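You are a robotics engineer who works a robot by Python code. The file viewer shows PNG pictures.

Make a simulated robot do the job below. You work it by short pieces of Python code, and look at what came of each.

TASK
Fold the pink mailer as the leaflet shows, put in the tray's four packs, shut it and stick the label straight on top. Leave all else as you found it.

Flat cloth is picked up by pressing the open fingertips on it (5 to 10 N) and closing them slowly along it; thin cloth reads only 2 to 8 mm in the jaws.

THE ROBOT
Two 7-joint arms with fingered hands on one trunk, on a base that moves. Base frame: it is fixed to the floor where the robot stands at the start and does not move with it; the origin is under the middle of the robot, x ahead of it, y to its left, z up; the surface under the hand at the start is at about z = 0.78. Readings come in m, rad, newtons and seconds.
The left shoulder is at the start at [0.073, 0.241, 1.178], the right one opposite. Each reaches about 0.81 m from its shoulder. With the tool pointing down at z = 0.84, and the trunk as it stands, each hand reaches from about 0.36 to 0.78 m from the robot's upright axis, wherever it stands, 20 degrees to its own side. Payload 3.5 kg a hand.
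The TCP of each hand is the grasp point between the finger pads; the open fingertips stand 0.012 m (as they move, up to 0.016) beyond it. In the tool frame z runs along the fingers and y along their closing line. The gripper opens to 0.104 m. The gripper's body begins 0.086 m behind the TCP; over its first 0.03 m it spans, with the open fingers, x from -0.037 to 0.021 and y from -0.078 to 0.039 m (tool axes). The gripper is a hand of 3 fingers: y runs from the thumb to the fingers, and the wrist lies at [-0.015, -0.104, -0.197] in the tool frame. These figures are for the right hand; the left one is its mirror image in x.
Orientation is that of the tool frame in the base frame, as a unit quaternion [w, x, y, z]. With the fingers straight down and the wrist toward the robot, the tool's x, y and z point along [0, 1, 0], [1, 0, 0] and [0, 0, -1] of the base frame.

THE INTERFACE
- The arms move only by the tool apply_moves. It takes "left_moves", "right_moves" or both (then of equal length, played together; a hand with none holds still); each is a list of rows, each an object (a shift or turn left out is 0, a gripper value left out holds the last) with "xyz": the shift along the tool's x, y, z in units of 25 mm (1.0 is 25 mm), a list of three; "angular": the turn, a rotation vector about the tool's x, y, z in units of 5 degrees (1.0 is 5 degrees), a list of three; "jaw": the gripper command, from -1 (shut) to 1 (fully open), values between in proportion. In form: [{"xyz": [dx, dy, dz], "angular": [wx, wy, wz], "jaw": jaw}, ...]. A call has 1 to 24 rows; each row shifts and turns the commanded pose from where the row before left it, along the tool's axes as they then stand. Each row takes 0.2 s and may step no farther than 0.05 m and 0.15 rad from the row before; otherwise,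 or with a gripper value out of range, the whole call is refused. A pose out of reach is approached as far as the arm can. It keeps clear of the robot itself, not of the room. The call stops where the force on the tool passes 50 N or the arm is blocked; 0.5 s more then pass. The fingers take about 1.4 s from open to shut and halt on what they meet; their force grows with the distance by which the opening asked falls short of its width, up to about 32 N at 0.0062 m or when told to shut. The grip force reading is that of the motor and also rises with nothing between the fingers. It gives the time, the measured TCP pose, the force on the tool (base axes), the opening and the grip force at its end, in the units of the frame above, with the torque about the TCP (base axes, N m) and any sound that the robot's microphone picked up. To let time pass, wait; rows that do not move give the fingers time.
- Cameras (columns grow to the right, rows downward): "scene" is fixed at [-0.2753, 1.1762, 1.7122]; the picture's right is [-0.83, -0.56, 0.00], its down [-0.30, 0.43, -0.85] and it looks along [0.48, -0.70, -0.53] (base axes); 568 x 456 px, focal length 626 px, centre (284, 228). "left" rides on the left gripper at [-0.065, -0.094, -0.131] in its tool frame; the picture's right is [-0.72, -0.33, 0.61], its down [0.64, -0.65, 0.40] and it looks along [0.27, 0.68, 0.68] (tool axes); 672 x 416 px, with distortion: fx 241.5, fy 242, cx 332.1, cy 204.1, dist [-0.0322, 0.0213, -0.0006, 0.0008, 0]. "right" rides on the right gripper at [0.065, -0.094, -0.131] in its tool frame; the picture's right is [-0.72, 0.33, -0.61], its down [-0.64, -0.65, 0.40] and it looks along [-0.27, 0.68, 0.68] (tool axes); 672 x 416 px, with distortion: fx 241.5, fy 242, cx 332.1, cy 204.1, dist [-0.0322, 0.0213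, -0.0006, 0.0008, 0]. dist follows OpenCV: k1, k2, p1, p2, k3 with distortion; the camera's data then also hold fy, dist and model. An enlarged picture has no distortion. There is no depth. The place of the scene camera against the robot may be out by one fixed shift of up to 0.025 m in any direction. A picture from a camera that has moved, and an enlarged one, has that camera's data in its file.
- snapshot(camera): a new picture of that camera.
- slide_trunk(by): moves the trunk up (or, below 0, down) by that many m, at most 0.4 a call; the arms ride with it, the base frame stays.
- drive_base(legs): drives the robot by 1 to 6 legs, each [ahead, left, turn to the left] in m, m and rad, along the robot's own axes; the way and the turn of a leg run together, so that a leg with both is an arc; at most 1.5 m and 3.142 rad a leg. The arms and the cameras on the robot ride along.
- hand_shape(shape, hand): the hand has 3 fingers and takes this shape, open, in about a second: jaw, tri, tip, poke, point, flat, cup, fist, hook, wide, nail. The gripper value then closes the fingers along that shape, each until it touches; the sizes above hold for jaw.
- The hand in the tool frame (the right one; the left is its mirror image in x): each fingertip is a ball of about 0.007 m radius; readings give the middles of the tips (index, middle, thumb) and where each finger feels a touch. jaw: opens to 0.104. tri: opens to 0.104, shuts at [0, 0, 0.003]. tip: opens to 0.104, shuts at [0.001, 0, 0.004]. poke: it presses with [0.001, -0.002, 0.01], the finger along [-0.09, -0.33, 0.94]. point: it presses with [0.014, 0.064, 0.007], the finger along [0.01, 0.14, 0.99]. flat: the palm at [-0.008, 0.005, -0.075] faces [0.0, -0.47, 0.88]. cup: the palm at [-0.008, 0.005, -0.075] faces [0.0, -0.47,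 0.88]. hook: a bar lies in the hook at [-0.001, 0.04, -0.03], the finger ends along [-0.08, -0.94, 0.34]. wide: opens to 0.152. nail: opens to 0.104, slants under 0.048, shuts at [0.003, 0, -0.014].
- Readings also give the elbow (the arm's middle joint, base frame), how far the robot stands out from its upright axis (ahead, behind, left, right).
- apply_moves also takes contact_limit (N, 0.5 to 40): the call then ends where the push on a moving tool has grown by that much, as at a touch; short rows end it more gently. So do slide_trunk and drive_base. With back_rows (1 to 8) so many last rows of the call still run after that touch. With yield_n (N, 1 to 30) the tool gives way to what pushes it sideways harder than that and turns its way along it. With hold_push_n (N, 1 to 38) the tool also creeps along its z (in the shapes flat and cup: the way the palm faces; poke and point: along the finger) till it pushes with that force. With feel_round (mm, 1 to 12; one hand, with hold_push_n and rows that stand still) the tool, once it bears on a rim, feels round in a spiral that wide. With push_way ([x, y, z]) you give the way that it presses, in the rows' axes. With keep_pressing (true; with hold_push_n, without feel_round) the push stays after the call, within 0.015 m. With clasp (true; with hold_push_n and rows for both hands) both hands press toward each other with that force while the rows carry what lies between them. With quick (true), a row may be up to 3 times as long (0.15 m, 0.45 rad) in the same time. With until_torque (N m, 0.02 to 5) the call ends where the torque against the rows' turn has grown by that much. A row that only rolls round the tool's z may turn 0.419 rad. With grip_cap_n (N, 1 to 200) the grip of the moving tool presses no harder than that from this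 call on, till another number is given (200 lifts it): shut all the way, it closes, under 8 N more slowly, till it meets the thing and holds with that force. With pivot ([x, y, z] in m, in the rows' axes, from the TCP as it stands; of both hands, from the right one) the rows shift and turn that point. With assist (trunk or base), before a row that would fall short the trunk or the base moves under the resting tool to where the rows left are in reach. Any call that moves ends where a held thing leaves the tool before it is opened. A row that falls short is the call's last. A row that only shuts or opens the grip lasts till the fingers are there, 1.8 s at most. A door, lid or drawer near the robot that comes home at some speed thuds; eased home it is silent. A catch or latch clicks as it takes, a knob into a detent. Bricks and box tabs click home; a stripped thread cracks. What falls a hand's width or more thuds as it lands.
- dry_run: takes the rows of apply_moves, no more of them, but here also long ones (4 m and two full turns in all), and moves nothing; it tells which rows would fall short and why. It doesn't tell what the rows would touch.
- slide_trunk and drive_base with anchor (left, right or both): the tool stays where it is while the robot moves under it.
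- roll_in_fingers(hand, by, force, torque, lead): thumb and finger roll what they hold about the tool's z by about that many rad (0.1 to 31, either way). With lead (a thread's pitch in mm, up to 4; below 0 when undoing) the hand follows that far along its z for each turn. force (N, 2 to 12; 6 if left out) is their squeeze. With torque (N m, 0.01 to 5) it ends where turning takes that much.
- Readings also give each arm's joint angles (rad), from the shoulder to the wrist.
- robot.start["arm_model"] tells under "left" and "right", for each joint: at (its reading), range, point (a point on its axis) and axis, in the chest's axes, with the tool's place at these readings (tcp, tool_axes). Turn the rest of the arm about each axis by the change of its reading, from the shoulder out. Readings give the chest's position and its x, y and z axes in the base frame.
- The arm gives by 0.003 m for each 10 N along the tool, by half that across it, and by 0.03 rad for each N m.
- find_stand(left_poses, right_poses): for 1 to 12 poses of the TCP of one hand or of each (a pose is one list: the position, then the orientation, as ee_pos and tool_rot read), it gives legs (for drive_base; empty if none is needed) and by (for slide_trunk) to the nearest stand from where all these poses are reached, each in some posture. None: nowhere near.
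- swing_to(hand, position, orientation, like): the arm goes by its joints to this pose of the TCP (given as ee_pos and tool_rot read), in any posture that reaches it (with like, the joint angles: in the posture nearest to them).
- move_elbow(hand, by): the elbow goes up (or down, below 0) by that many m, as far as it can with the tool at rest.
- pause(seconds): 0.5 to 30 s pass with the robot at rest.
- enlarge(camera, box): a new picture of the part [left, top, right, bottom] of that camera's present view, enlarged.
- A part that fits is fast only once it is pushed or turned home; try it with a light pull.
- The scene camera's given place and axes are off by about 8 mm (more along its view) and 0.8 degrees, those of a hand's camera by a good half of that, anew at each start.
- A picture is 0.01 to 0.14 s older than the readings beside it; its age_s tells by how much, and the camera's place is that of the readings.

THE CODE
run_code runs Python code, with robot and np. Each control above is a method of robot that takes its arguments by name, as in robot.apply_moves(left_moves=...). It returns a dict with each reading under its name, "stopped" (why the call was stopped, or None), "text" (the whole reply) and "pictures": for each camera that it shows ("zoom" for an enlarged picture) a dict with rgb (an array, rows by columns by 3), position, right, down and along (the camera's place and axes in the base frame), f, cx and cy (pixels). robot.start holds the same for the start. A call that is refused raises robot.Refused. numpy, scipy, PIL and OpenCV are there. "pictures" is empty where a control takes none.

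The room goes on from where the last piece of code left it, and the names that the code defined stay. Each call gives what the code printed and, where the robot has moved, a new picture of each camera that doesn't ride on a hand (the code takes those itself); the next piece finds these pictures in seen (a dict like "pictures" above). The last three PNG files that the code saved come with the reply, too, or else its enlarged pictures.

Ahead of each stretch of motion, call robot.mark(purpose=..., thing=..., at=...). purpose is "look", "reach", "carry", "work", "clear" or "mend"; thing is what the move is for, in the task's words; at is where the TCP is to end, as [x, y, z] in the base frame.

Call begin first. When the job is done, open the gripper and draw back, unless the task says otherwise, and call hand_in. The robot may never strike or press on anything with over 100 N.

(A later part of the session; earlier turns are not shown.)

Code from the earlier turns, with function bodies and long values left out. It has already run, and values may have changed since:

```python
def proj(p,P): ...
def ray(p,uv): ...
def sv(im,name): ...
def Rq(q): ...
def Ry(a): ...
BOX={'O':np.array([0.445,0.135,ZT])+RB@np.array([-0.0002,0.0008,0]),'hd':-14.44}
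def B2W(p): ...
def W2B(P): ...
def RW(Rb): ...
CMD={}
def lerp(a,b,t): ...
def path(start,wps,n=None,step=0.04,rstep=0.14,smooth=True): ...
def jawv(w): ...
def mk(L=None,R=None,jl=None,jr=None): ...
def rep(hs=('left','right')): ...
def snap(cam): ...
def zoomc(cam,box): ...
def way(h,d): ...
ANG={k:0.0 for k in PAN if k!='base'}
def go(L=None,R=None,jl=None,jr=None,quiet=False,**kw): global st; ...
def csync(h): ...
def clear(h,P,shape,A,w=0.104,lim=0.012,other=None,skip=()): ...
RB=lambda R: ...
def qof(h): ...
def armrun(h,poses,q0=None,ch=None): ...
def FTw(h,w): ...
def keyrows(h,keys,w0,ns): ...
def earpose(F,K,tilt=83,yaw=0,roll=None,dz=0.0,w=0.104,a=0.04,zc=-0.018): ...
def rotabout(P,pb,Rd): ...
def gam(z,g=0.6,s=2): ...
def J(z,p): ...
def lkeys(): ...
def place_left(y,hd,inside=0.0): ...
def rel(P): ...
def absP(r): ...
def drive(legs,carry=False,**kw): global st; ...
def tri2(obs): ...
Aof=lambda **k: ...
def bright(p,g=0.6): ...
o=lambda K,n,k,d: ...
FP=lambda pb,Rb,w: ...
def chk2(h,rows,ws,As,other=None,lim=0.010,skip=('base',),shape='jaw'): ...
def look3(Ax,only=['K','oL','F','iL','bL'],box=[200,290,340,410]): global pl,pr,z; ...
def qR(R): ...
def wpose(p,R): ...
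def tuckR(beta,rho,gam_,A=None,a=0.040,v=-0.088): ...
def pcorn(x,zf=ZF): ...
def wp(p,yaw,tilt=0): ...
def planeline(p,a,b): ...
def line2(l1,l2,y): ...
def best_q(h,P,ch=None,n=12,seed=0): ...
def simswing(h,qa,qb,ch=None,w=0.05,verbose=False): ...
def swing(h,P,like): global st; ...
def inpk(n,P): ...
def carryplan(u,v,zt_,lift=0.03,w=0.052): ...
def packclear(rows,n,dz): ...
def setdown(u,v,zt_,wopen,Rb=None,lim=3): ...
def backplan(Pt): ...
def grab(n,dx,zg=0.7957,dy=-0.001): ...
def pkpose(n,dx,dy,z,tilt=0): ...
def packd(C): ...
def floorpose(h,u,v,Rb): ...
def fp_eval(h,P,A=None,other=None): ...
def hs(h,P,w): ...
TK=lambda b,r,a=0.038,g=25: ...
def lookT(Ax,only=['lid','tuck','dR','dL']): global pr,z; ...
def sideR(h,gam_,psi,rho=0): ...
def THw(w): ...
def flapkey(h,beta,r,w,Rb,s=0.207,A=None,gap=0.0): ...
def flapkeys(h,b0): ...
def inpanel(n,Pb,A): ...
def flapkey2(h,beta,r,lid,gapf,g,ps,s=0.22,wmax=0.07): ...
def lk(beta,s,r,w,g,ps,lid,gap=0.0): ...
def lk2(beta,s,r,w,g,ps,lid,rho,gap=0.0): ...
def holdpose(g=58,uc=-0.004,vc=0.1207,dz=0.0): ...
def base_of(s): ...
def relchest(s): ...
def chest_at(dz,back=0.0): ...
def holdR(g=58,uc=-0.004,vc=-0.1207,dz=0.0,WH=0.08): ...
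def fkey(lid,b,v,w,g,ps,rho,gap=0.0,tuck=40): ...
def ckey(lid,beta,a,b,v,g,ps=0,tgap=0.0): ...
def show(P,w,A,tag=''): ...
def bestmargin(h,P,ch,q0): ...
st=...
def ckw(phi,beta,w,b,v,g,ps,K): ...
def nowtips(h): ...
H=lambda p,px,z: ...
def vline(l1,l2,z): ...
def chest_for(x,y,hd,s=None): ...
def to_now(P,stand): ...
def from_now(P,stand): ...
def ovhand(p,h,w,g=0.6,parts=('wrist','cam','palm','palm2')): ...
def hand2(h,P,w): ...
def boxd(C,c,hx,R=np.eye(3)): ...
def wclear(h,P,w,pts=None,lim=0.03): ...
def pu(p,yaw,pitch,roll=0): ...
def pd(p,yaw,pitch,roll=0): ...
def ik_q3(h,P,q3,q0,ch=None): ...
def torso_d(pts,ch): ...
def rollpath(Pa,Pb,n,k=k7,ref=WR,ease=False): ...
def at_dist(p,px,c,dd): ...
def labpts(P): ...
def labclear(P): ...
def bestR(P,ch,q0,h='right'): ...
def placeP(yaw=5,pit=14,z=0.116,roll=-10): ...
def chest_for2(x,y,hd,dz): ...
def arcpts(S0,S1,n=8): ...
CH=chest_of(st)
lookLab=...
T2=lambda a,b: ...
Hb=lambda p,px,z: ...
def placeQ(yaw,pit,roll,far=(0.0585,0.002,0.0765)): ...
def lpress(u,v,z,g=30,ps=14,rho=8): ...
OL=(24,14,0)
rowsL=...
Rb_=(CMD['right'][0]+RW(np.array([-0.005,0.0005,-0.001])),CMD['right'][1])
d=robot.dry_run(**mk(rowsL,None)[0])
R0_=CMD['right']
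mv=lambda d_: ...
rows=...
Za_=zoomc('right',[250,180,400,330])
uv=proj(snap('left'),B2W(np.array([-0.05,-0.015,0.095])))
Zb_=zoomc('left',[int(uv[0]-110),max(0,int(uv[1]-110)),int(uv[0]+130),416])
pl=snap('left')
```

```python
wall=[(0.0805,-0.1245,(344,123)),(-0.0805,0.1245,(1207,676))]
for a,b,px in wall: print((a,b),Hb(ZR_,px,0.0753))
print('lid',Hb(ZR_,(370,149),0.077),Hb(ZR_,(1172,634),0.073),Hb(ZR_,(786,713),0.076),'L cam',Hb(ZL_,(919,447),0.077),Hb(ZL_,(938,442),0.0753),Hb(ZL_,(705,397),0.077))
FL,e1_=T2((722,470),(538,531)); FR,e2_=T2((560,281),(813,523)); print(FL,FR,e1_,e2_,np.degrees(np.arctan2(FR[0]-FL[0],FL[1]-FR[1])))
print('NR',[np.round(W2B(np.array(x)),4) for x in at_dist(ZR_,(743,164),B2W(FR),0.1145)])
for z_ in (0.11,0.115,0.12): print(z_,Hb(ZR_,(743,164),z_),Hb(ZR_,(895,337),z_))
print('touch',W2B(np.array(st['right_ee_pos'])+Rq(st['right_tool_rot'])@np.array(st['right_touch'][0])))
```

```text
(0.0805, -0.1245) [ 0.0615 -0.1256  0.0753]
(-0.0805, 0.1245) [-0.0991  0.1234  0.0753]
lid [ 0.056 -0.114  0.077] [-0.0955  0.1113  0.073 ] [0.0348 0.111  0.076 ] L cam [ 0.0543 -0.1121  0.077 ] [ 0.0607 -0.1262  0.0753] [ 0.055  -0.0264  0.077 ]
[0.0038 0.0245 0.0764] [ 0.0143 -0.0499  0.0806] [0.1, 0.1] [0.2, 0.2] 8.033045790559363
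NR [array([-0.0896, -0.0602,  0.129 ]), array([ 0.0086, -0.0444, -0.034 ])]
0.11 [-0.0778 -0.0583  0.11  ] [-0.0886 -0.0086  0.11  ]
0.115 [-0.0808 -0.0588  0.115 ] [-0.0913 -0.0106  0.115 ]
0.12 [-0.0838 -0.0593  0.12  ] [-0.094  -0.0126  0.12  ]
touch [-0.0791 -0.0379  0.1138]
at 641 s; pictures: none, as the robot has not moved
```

```python
dB=np.array([-0.0195,-0.0012,0]); BOX['O']=BOX['O']+RW(dB); FL-=dB; FR-=dB
csync('left')
up=lambda h,d_:(CMD[h][0]+RW(np.array(d_)),CMD[h][1])
robot.mark(purpose='mend',thing='label, lifted to set it straight again',at=up('right',(0.002,0,0.016))[0].tolist())
go(L=path(CMD['left'],[up('left',(-0.006,0.012,0.036))],n=4),R=path(CMD['right'],[up('right',(0.003,0.001,0.016))],n=4))
lookLab()
```

```text
t 642.1 stopped: None
left tcp [0.0511 0.0151 0.1282] err [-0.8  1.8  2.3] 0.18 F [-0.9 -0.5  0.9] w 0.0 gf 12.4 elb [-0.15  0.45  0.18]
   tips [[57.0, 9.6, 132.4], [51.4, 18.2, 116.8], [48.0, 12.0, 127.1]]
right tcp [-0.062  -0.0266  0.1406] err [ 0.4 -0.5 -0.7] 0.2 F [-0.1  0.3 -0.3] w 0.0193 gf 0.0 elb [-0.45  0.07  0.14]
   tips [[-61.6, -37.1, 126.0], [-64.6, -21.0, 121.6], [-54.6, -21.2, 155.1]]
   >> right_touch: [[0.007, 0.0105, 0.0062], -, -]
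   >> left joints allow a turn about the tool's z of: [2.618, -0.873]
   >> right joints allow a turn about the tool's z of: [1.396, -5.236]
at 642 s; pictures: scene, a.png, b.png
```

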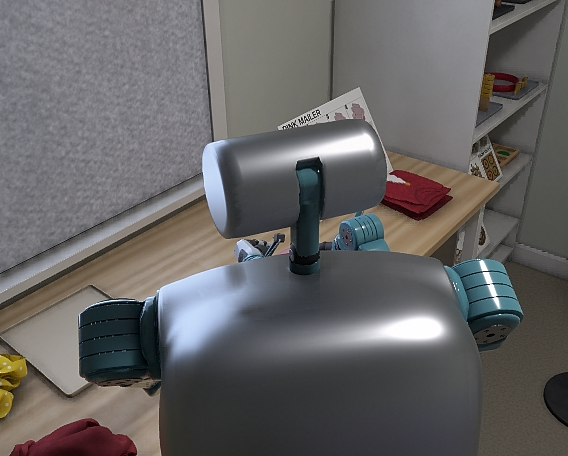

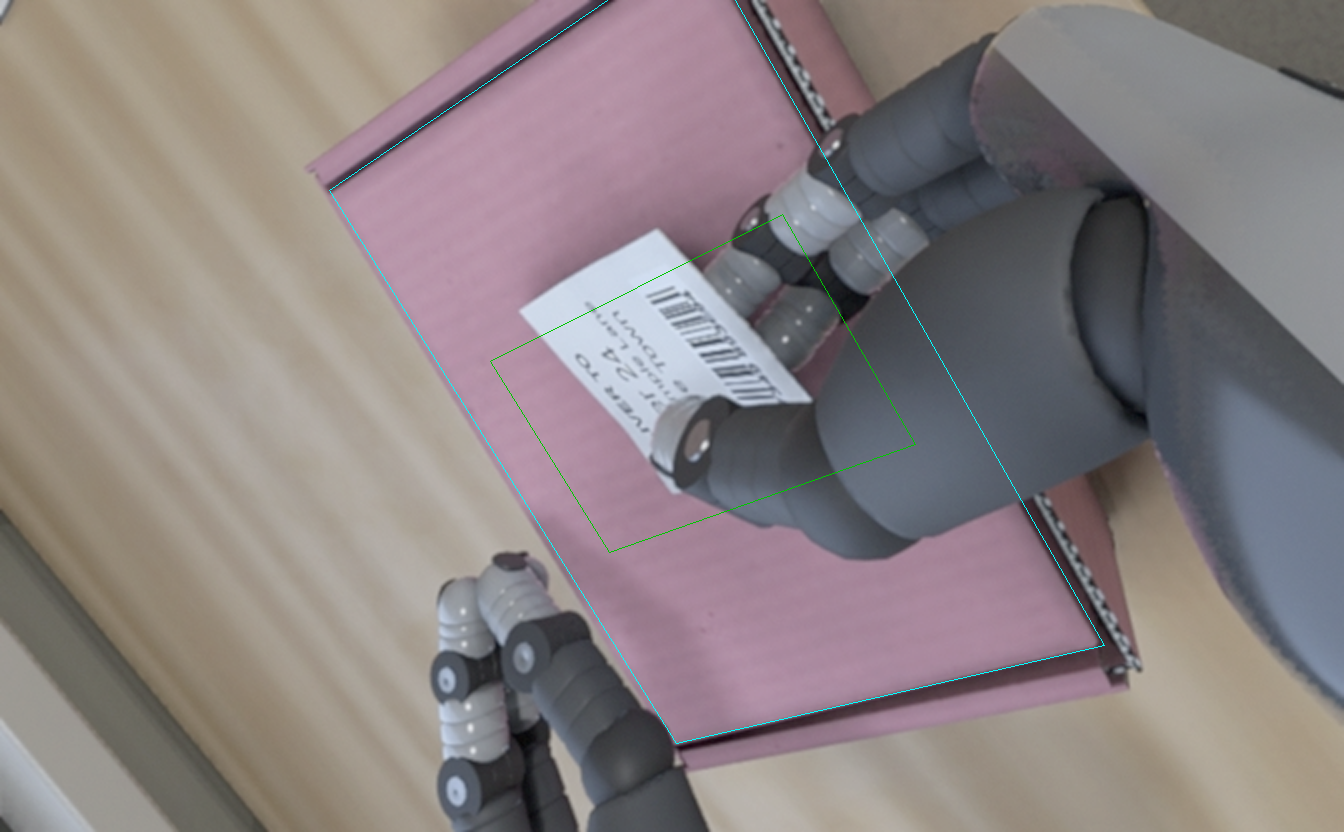

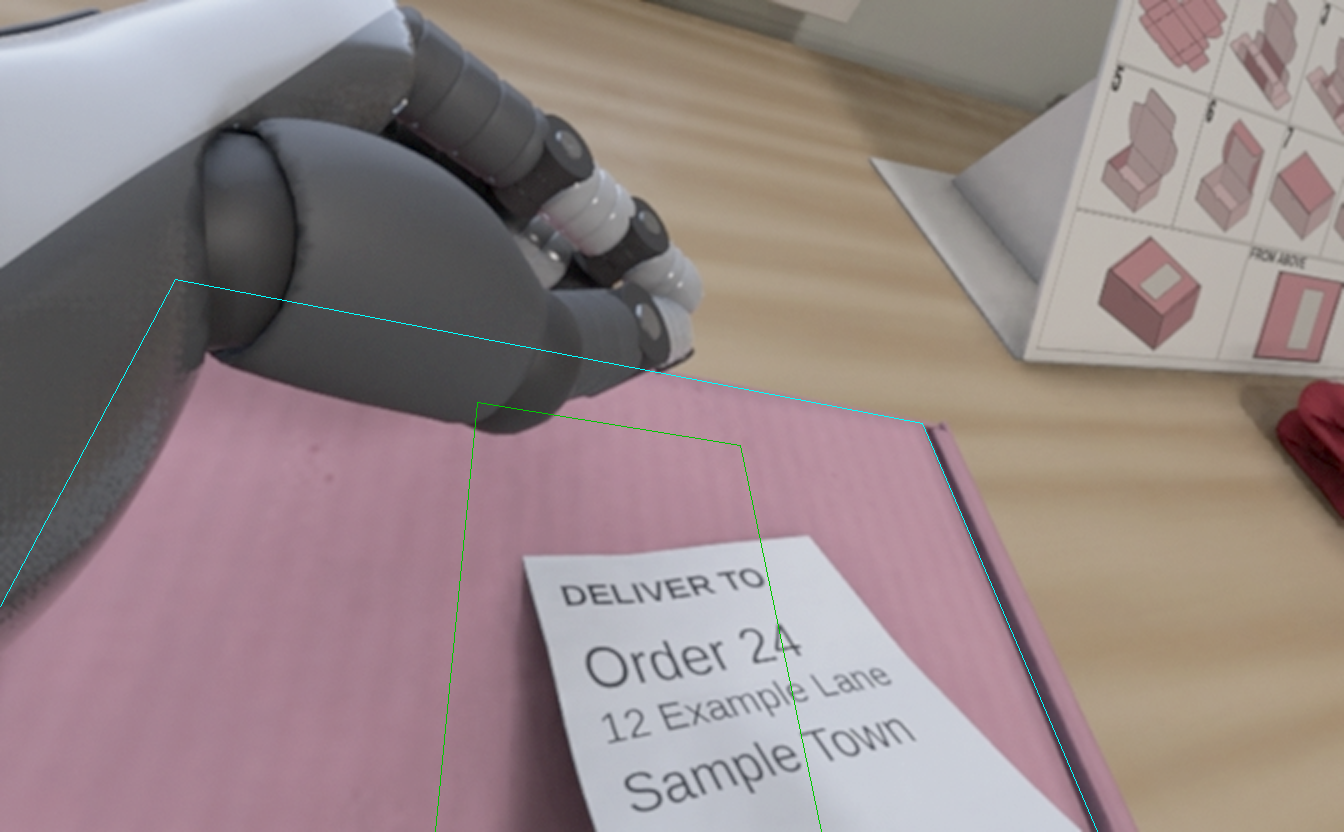

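```python
print('before',FL,FR)
FL2,e1_=T2((673,493),(523,556)); FR2,e2_=T2((519,312),(808,536)); print(FL2,FR2,e1_,e2_,np.degrees(np.arctan2(FR2[0]-FL2[0],FL2[1]-FR2[1])))
tp=W2B(np.array(st['right_ee_pos'])+Rq(st['right_tool_rot'])@np.array(st['right_touch'][0])); print('touch',tp,np.linalg.norm(tp-FL2),np.linalg.norm(tp-FR2),'before',np.linalg.norm(np.array([-0.0596,-0.0367,0.1138])-FL),np.linalg.norm(np.array([-0.0596,-0.0367,0.1138])-FR))
Za_=zoomc('right',[250,200,400,340]); sv(gam(Za_,0.7,2),'a.png')
pl=snap('left'); sv(gam(pl,0.7,2),'c.png')
```

```text
before [0.0233 0.0257 0.0764] [ 0.0338 -0.0487  0.0806]
[0.021  0.0254 0.078 ] [ 0.0312 -0.0486  0.0825] [0.1, 0.1] [0.5, 0.5] 7.848073153875663
touch [-0.0577 -0.0361  0.1313] 0.11320092833295911 0.10213301433297724 before 0.11029474148843181 0.09984888582252682
at 642 s; pictures: a.png, c.png
```

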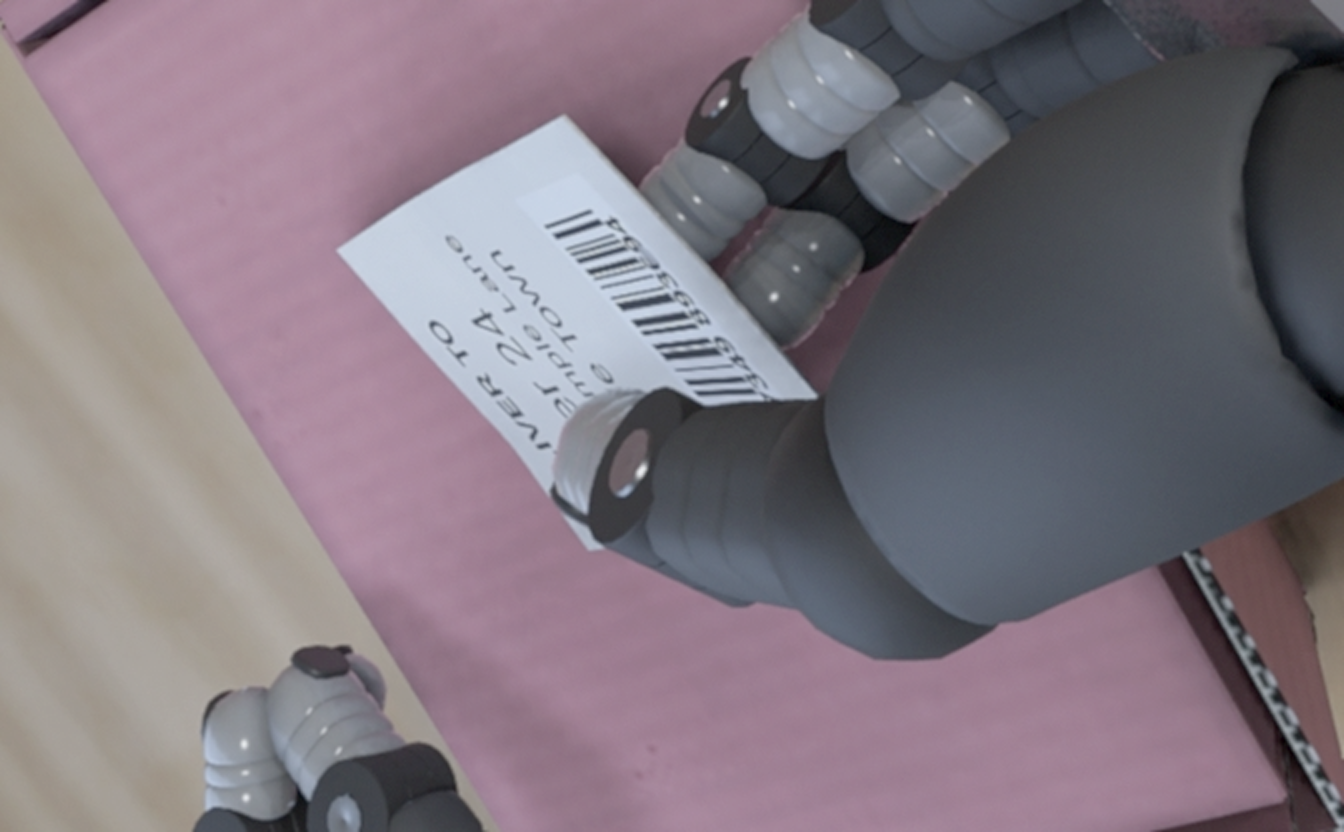

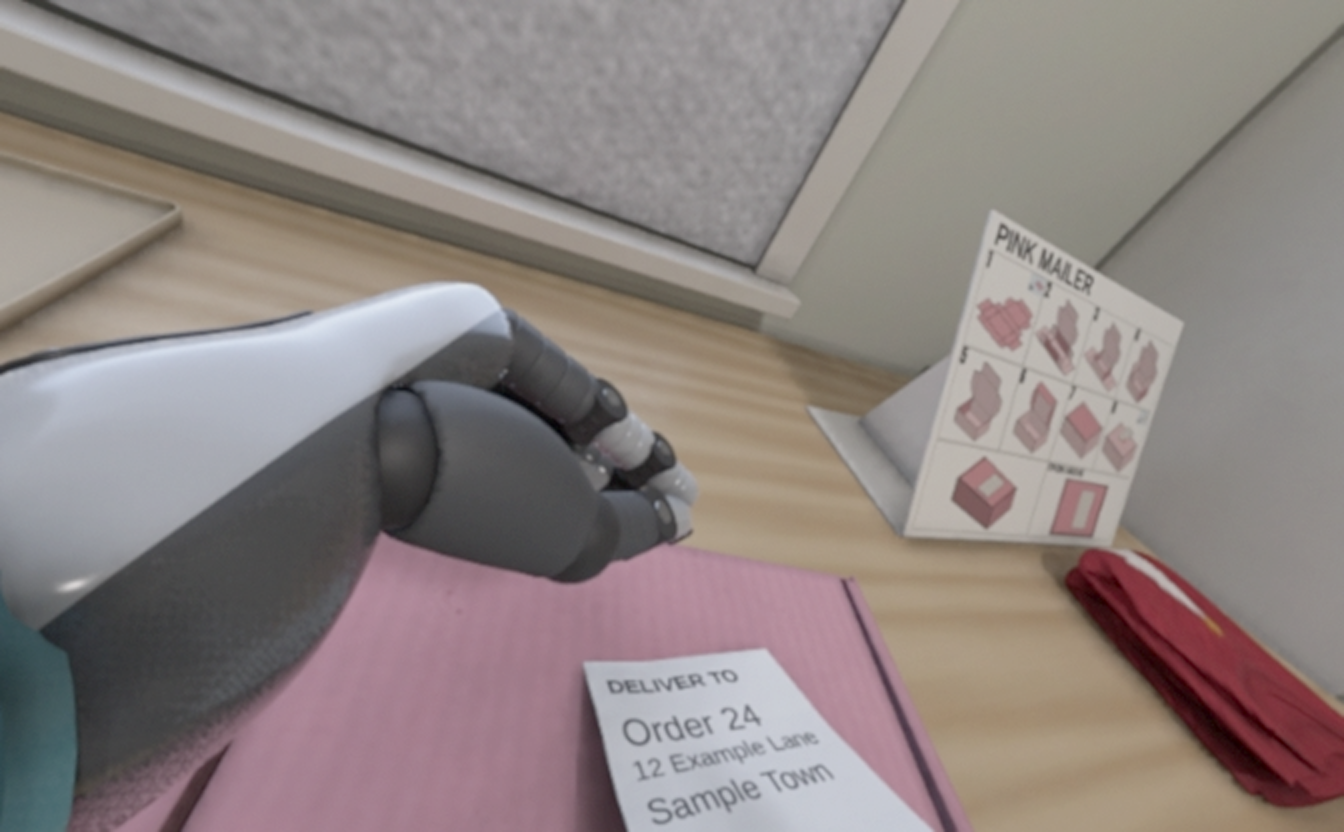

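```python
robot.mark(purpose='mend',thing='label, pinched anew',at=CMD['right'][0].tolist())
go(R=[CMD['right']],jr=[-1],grip_cap_n=5)
lookLab()
Za_=zoomc('right',[220,200,400,350]); sv(gam(Za_,0.7,2),'c.png')
```

```text
t 643.9 stopped: None
right tcp [-0.0616 -0.0264  0.1402] err [ 0.8 -0.3 -1.1] 0.2 F [ 0.3 -0.3 -0.8] w 0.0002 gf 3.6 elb [-0.45  0.07  0.14]
   tips [[-61.2, -36.0, 128.1], [-60.1, -16.7, 134.1], [-57.7, -24.6, 143.1]]
   >> left_mean force: [-0.05, -0.13, 0.18]
   >> right_mean force: [-0.08, -0.06, 0.25]
   >> right_touch: [[0.0067, 0.0075, 0.0041], [-0.0071, -0.0017, 0.0038], [-0.0039, 0.0005, 0.0034]]
   >> right joints allow a turn about the tool's z of: [1.396, -5.236]
at 644 s; pictures: scene, a.png, b.png, c.png
```

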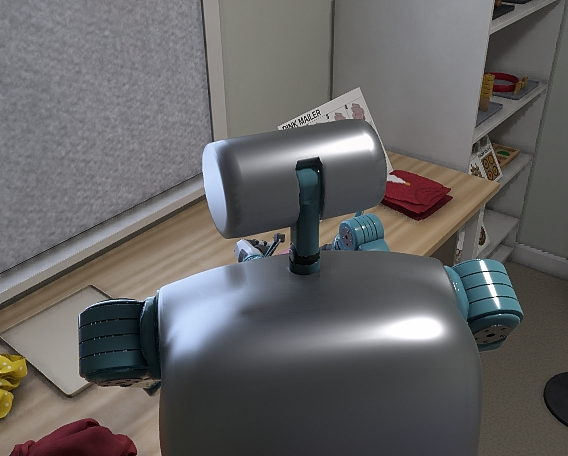

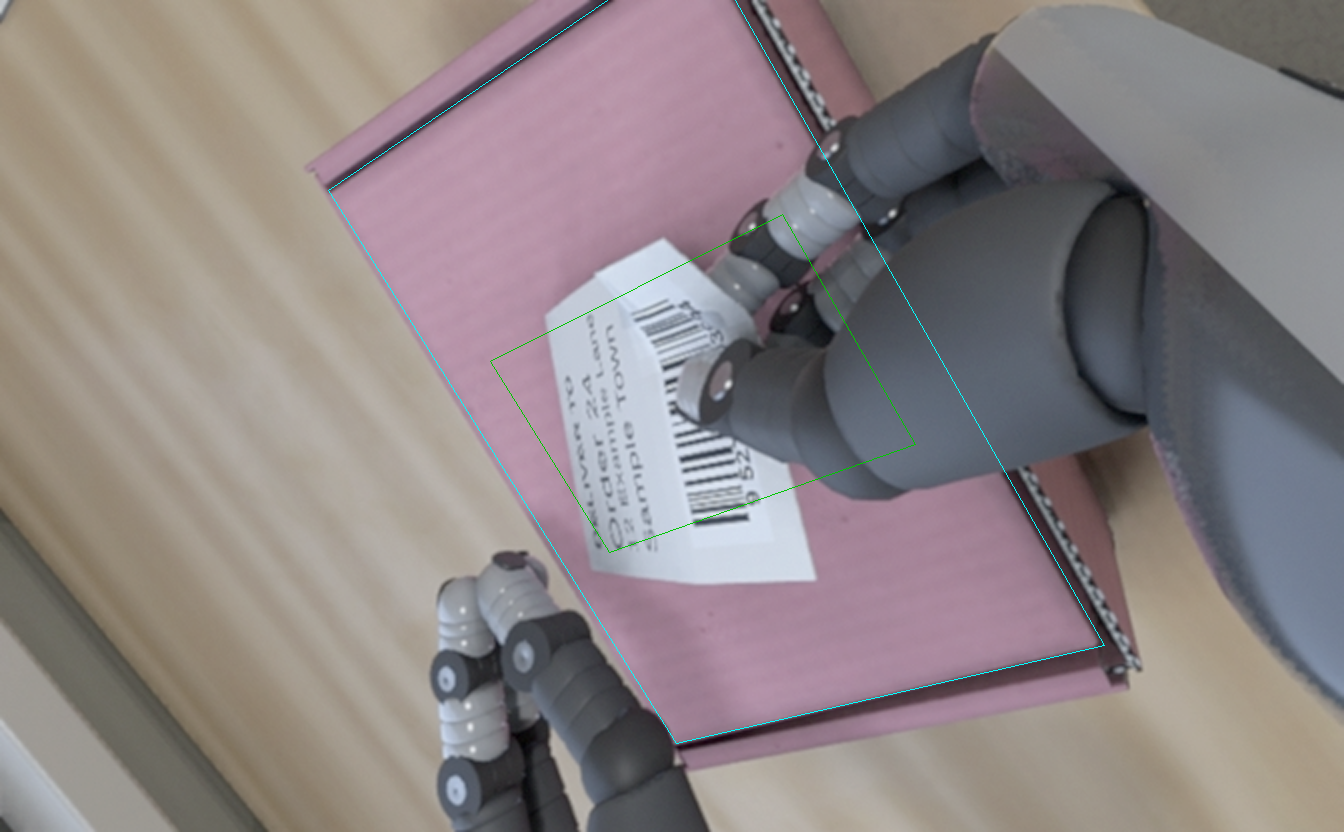

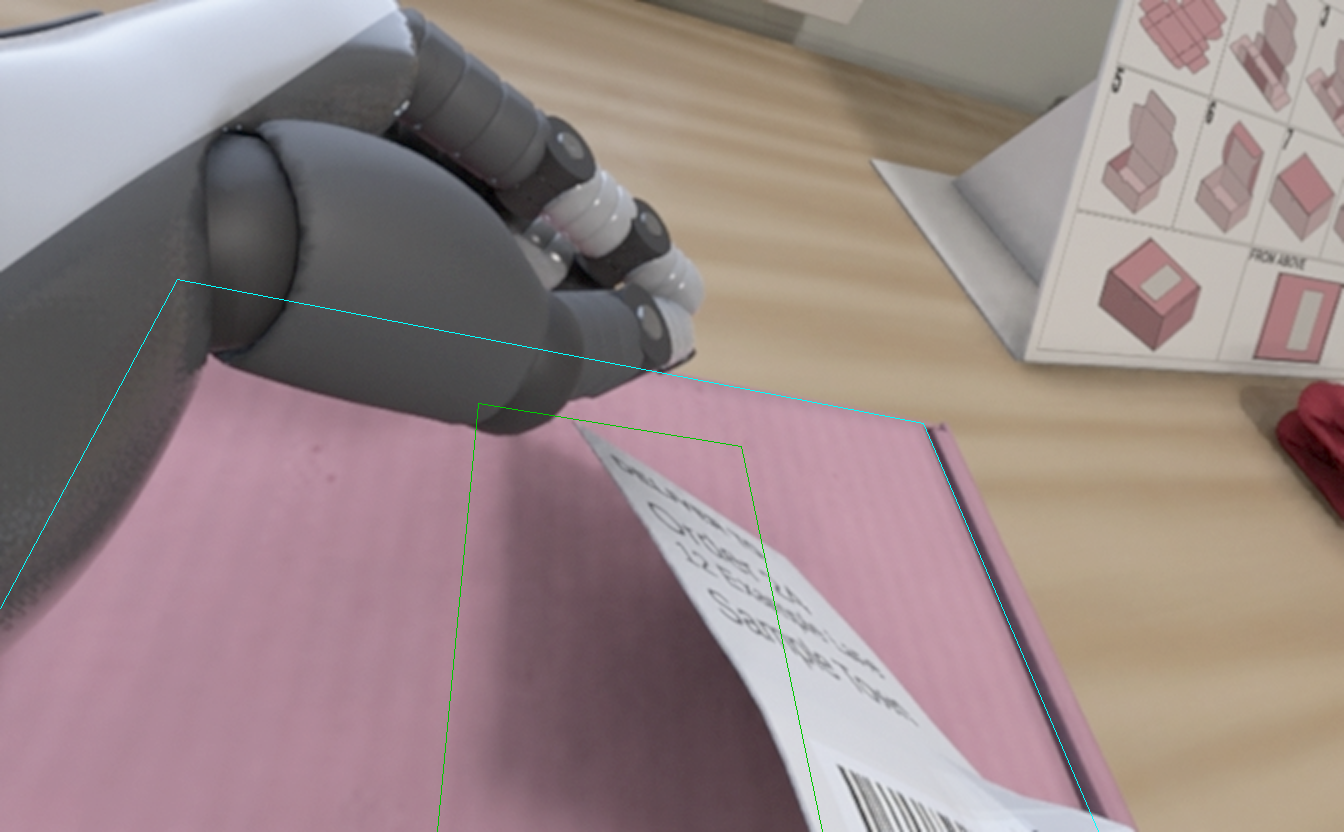

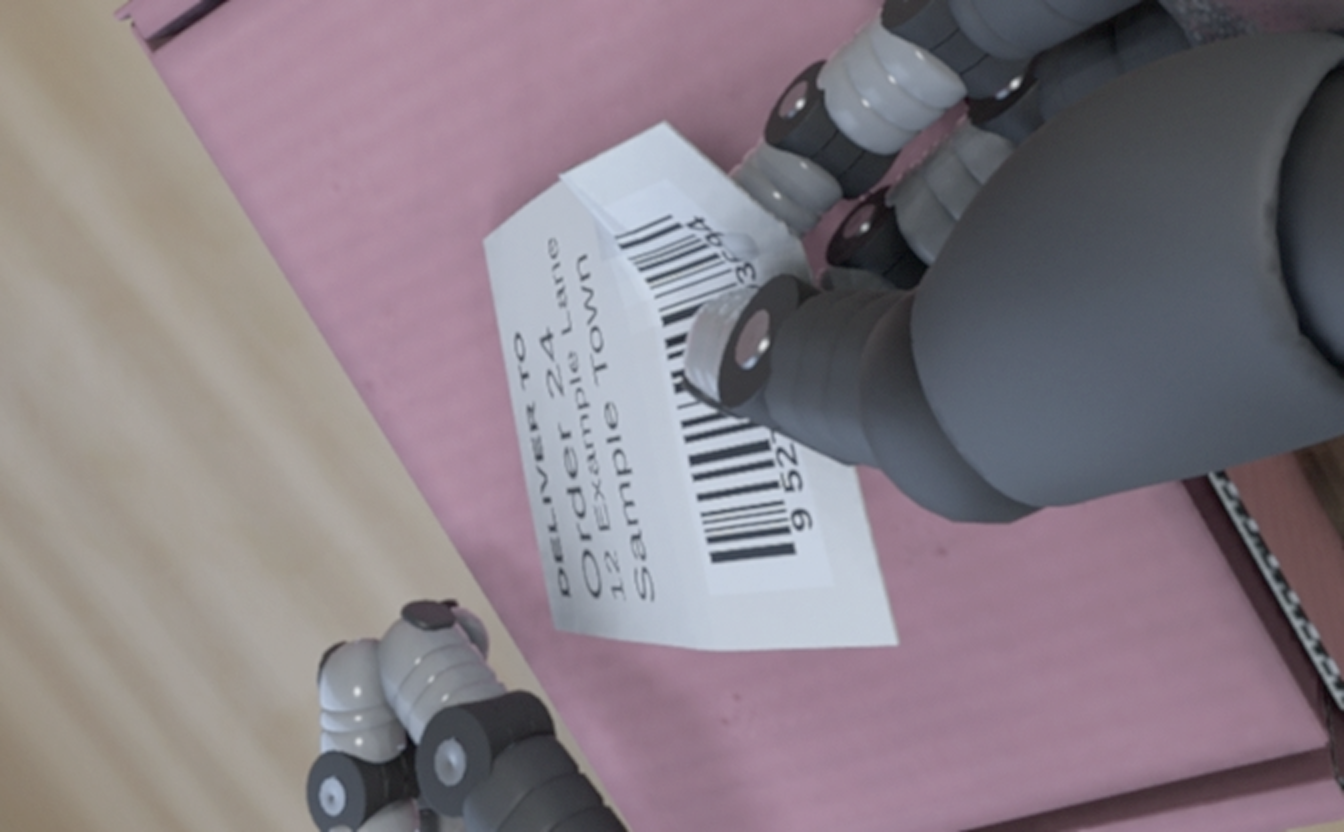

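```python
FL,e1_=T2((591,569),(571,419)); FR,e2_=T2((545,317),(785,556)); KL,e3_=T2((700,584),(762,705)); print(FL,FR,KL,e1_,e2_,e3_,np.linalg.norm(FL-FR))
cands=[W2B(np.array(x)) for x in at_dist(ZR_,(816,580),B2W(KL),0.0385)]; print('NL',np.round(cands,4), [np.linalg.norm(c-FL) for c in cands])
pinB=W2B(np.array(st['right_ee_pos'])+Rq(st['right_tool_rot'])@np.array([-0.005,0,0.0035])); print('pin',pinB,[np.linalg.norm(c-pinB) for c in cands])
```

```text
[0.0361 0.0252 0.1076] [ 0.0276 -0.0429  0.078 ] [-0.0276  0.0163  0.1459] [0.6, 0.6] [0.3, 0.3] [0.1, 0.1] 0.07473968156207249
NL [[-0.0638  0.0138  0.16  ]
 [-0.0349  0.0419  0.118 ]] [np.float64(0.1134178420127533), np.float64(0.07363530108191421)]
pin [-0.0592 -0.0214  0.1376] [np.float64(0.041977384966900975), np.float64(0.07056179345275082)]
at 644 s; pictures: none, as the robot has not moved
```

```python
NL=cands[0]
def relay(FL,FR,NL,slope,far):
    el=(FL-FR)/np.linalg.norm(FL-FR); ea=FL-NL; ea-=el*(ea@el); ea/=np.linalg.norm(ea); M0=np.array([ea,el,np.cross(ea,el)]).T
    M1=Ry(slope); Q=M1@M0.T; c=(FL+FR)/2
    pb=W2B(np.array(st['right_ee_pos'])); Rb=RB(Rq(st['right_tool_rot']))
    return (B2W(np.array(far)+Q@(pb-c)),RW(Q@Rb))
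for sl in (18,22,26):
    P=relay(FL,FR,NL,sl,(0.058,0.0,0.0765)); Rb=RB(P[1]); z_=Rb[:,2]
    print(sl,np.round(W2B(P[0]),4),'yaw',round(np.degrees(np.arctan2(z_[1],z_[0])),1),'pitch',round(np.degrees(-np.arcsin(z_[2])),1),'roll',round(np.degrees(np.arctan2(-Rb[2,0],-Rb[2,1])),1),clear('right',P,'jaw',ANG,w=0.012,lim=0.02)[:2],bestR(P,CH,qof('right')))
```

```text
18 [-0.0423 -0.0078  0.1107] yaw 3.5 pitch 8.9 roll -43.6 [(-4, 'middle', 'F'), (-3, 'middle', 'lid')] (0.25, 0.043, array([ 0.47,  0.22, -0.57,  1.8 , -0.12, -1.08,  2.75]), 0.0)
22 [-0.0397 -0.0078  0.1176] yaw 3.6 pitch 12.9 roll -43.3 [(5, 'middle', 'F'), (6, 'middle', 'lid')] (0.26, 0.045, array([ 0.53,  0.23, -0.6 ,  1.8 , -0.07, -1.2 ,  2.74]), 0.0)
26 [-0.0366 -0.0078  0.1243] yaw 3.7 pitch 16.9 roll -43.0 [(15, 'middle', 'F'), (15, 'middle', 'lid')] (0.27, 0.045, array([ 0.61,  0.24, -0.64,  1.79, -0.01, -1.31,  2.74]), 0.0)
at 644 s; pictures: none, as the robot has not moved
```

```python
Ph=relay(FL,FR,NL,23,(0.055,0.0,0.0765+0.012))
mid=lerp(CMD['right'],Ph,0.35); mid=(mid[0]+np.array([0,0,0.008]),mid[1])
rows=path(CMD['right'],[mid,Ph],n=7)
Pc=(np.array(st['right_ee_pos']),Rq(st['right_tool_rot'])); Lt=(B2W(np.array([FL,FR]))-Pc[0])@Pc[1]
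print([np.round(W2B(P[0]+Lt@P[1].T)[:,2],3).tolist() for P in rows])
d=robot.dry_run(**mk(None,rows)[0]); print(d['text'][:30])
robot.mark(purpose='mend',thing='label, set straight over the lid',at=Ph[0].tolist())
go(R=rows); print(qof('right')); lookLab()
```

```text
[[0.109, 0.083], [0.109, 0.088], [0.107, 0.089], [0.102, 0.089], [0.098, 0.089], [0.093, 0.089], [0.089, 0.088]]
every row is in reach
right fi
t 645.7 stopped: None
right tcp [-0.042  -0.0083  0.1295] err [-0.  -0.4 -1.8] 0.32 F [-0.8 -0.2  0.3] w 0.0006 gf 3.4 elb [-0.48  0.07  0.13]
   tips [[-40.1, -22.3, 123.5], [-40.5, -1.6, 120.2], [-38.8, -5.9, 133.5]]
   >> right_touch: [[0.005, 0.0079, 0.0036], [-0.0065, -0.0024, 0.0041], [-0.0039, 0.0002, 0.0028]]
   >> right joints allow a turn about the tool's z of: [1.92, -5.061]
[ 0.485  0.117 -0.464  1.831 -0.091 -1.251  2.564]
at 646 s; pictures: scene, a.png, b.png
```

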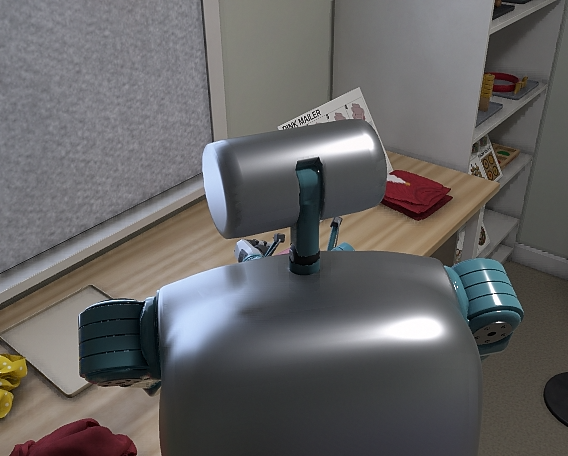

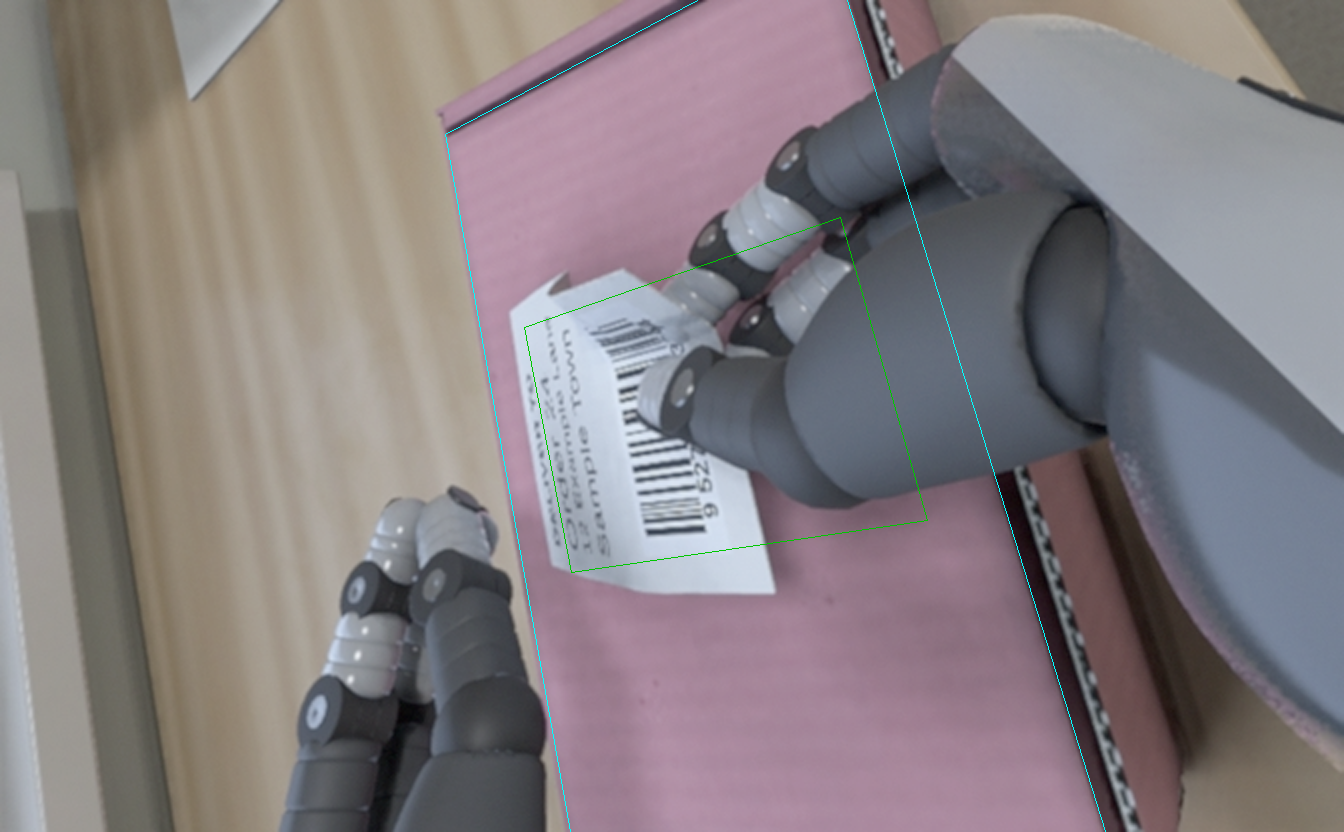

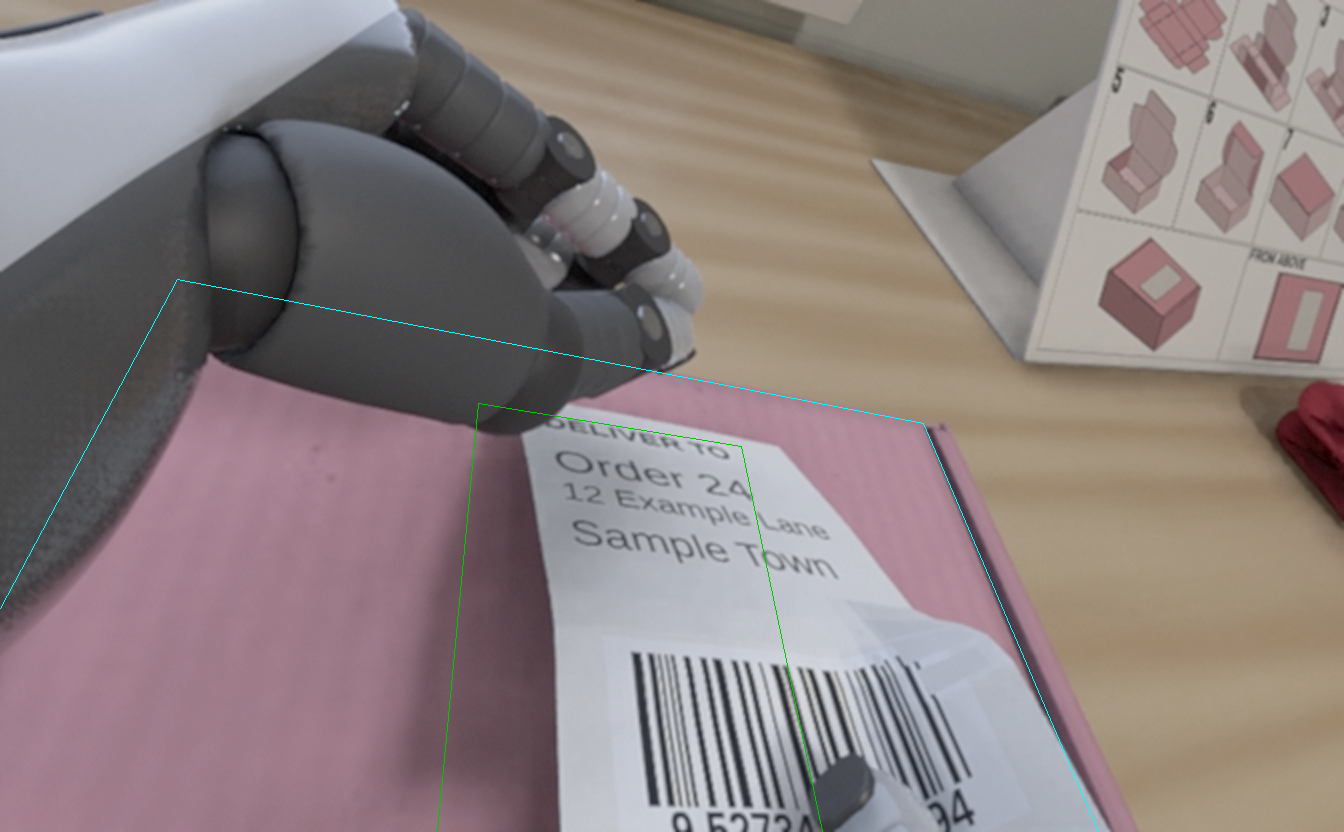

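```python
FR,e2_=T2((510,314),(779,447)); KL,e3_=T2((638,592),(556,630)); print('FR',FR,e2_,'KL',KL,e3_)
# far-left corner: ray of the right camera cut with the plane of the left edge seen by the left camera
n_,o_=planeline(ZL_,(521,436),(548,580)); o,d_=ray(ZR_,np.array((552,566))/2); FL=W2B(o+d_*((o_-o)@n_)/(d_@n_)); print('FL',np.round(FL,4),np.linalg.norm(FL-FR))
n_,o_=planeline(ZL_,(556,640),(560,828)); o,d_=ray(ZR_,np.array((775,593))/2); NL=W2B(o+d_*((o_-o)@n_)/(d_@n_)); print('NL',np.round(NL,4),np.linalg.norm(NL-FL))
print('far edge',np.degrees(np.arctan2(FR[0]-FL[0],FL[1]-FR[1])),'left edge',np.degrees(np.arctan2(FL[1]-NL[1],FL[0]-NL[0])))
print('lid',Hb(ZR_,(447,134),0.077),Hb(ZR_,(560,780),0.077),Hb(ZL_,(923,425),0.077),Hb(ZL_,(650,371),0.077))
```

```text
FR [ 0.0509 -0.0413  0.0888] [0.0, 0.0] KL [-0.0117  0.0347  0.1261] [1.3, 1.3]
FL [0.052  0.0329 0.0897] 0.07425122772215353
NL [-0.0474  0.0363  0.1299] 0.10733129350993174
far edge -0.8798993020635744 left edge -1.9094560257090536
lid [ 0.0772 -0.1128  0.077 ] [0.0784 0.0953 0.077 ] [ 0.0775 -0.1126  0.077 ] [ 0.078  -0.0114  0.077 ]
at 646 s; pictures: none, as the robot has not moved
```

```python
Pl=relay(FL,FR,NL,22.5,(0.0615,0.0,0.0775)); Ph=(Pl[0]+np.array([0,0,0.008]),Pl[1])
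print(np.round(W2B(Pl[0]),4),clear('right',Pl,'jaw',ANG,w=0.012,lim=0.02)[:2])
rowsR=path(CMD['right'],[Ph],n=2)+path(Ph,[Pl],n=2)
rowsL=path(CMD['left'],[lpress(0.046,0.002,0.106,*OL)],n=4)+[lpress(0.046,0.001,z_,*OL) for z_ in (0.098,0.091,0.086)]
robot.mark(purpose='work',thing='label, pressed onto the lid',at=lpress(0.046,0.001,0.083,*OL)[0].tolist())
go(L=rowsL,R=rowsR)
if not st['stopped']:
    go(L=[CMD['left']]*7,hold_push_n=10,keep_pressing=True,push_way=way('left',(0,0,-1)))
lookLab()
```

```text
[-0.0316 -0.005   0.1186] [(7, 'middle', 'lid'), (9, 'middle', 'tuck')]
t 647.5 stopped: None
left tcp [ 0.0411 -0.002   0.0979] err [ 1.7 -0.5  0.2] 0.2 F [ 0.1 -0.1  0.8] w 0.0 gf 12.4 elb [-0.16  0.43  0.18]
   tips [[47.0, -7.5, 102.1], [41.4, 1.1, 86.5], [38.0, -5.1, 96.8]]
right tcp [-0.0307 -0.0056  0.1182] err [ 0.8 -0.5 -0.4] 0.21 F [-0.1 -0.3  0.1] w 0.0012 gf 3.8 elb [-0.47  0.08  0.13]
   tips [[-28.7, -19.6, 112.4], [-29.4, 1.0, 108.8], [-27.9, -2.3, 120.7]]
   >> right_touch: [[0.0055, 0.0075, 0.0043], [-0.0071, -0.0022, 0.0036], [-0.0037, 0.0009, 0.0022]]
   >> left joints allow a turn about the tool's z of: [1.92, -0.873]
   >> right joints allow a turn about the tool's z of: [2.094, -5.061]
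t 649.2 stopped: None
left tcp [ 0.0404 -0.0011  0.0926] err [ 1.   0.4 -5.1] 0.3 F [0.  0.3 8.5] w 0.0 gf 12.3 elb [-0.16  0.43  0.18]
   tips [[46.2, -6.5, 96.9], [39.9, 1.0, 81.7], [37.2, -4.2, 91.5]]
   >> left_mean force: [1.12, 0.1, 7.22]
   >> left_still pressing with: 10
   >> left_touch: [-, [0.0131, -0.0017, 0.0072], -]
   >> right_mean force: [-0.19, -0.07, -0.26]
   >> right_touch: [[0.0046, 0.0077, 0.0046], [-0.007, -0.0018, 0.004], [-0.0042, -0.0007, 0.0006]]
   >> left joints allow a turn about the tool's z of: [1.745, -0.873]
at 649 s; pictures: scene, a.png, b.png
```

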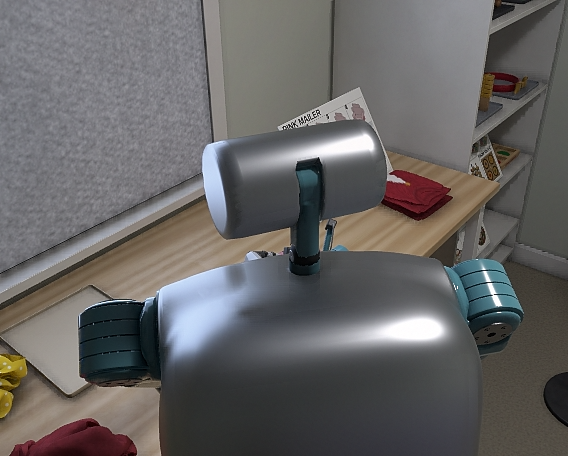

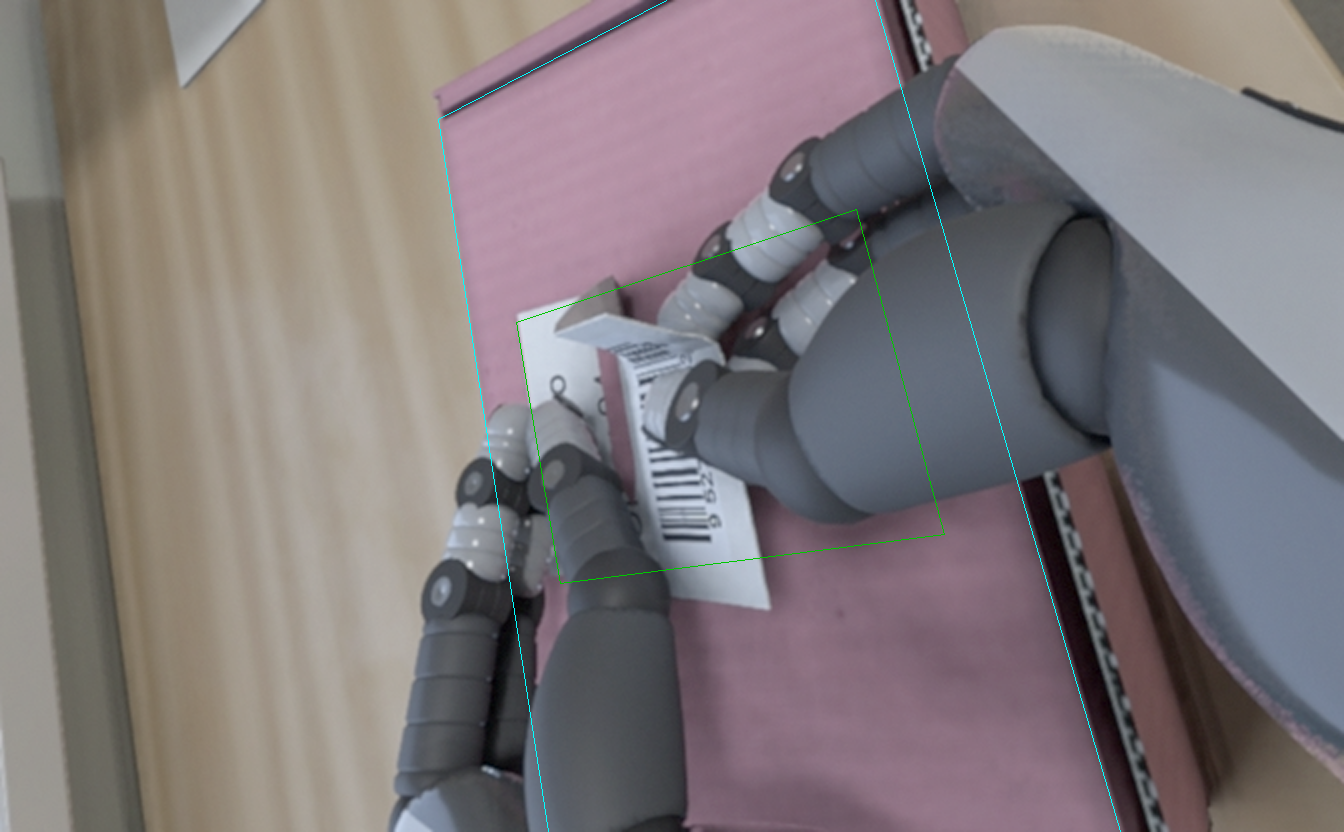

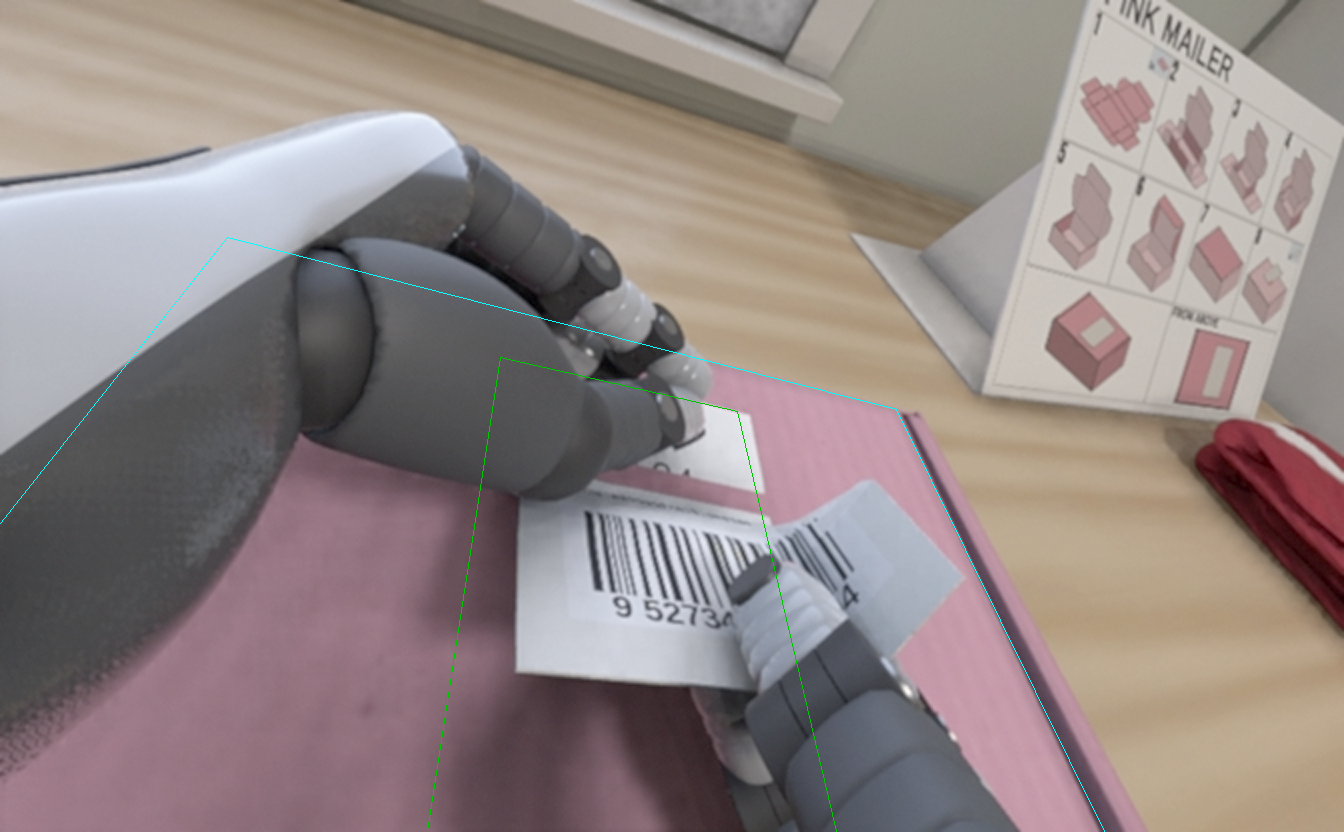

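```python
robot.mark(purpose='clear',thing='label',at=CMD['right'][0].tolist())
print(clear('right',CMD['right'],'jaw',ANG,w=0.022,lim=0.02)[:2])
go(R=[CMD['right']],jr=[jawv(0.022)]); rep(('left',)); lookLab()
```

```text
[(6, 'middle', 'lid'), (7, 'middle', 'tuck')]
t 650.8 stopped: None
right tcp [-0.0322 -0.0054  0.1183] err [-0.6 -0.4 -0.3] 0.11 F [-0.3  2.2  0.2] w 0.0277 gf 0.0 elb [-0.47  0.08  0.13]
   tips [[-29.8, -27.8, 102.9], [-33.6, -10.8, 97.2], [-27.9, 8.0, 131.0]]
   >> left_mean force: [1.01, -0.53, 9.85]
   >> left_still pressing with: 10
   >> left_touch: [-, [0.013, -0.0013, 0.0068], -]
   >> right_mean force: [0.24, 0.53, -0.07]
   >> right_touch: [[0.0103, 0.0205, 0.0034], -, -]
   >> right joints allow a turn about the tool's z of: [2.094, -5.061]
t 650.8 stopped: None
left tcp [ 0.0393 -0.0018  0.0921] err [-0.6 -0.7  4.8] 0.46 F [ 1.  -0.4 10.3] w 0.0 gf 11.2 elb [-0.16  0.43  0.18]
   tips [[45.2, -7.2, 96.4], [38.8, 0.3, 81.2], [36.2, -4.9, 91.0]]
   >> left_mean force: [1.01, -0.53, 9.85]
   >> left_still pressing with: 10
   >> left_touch: [-, [0.013, -0.0013, 0.0068], -]
   >> right_mean force: [0.24, 0.53, -0.07]
   >> right_touch: [[0.0103, 0.0205, 0.0034], -, -]
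   >> right joints allow a turn about the tool's z of: [2.094, -5.061]
at 651 s; pictures: scene, a.png, b.png
```

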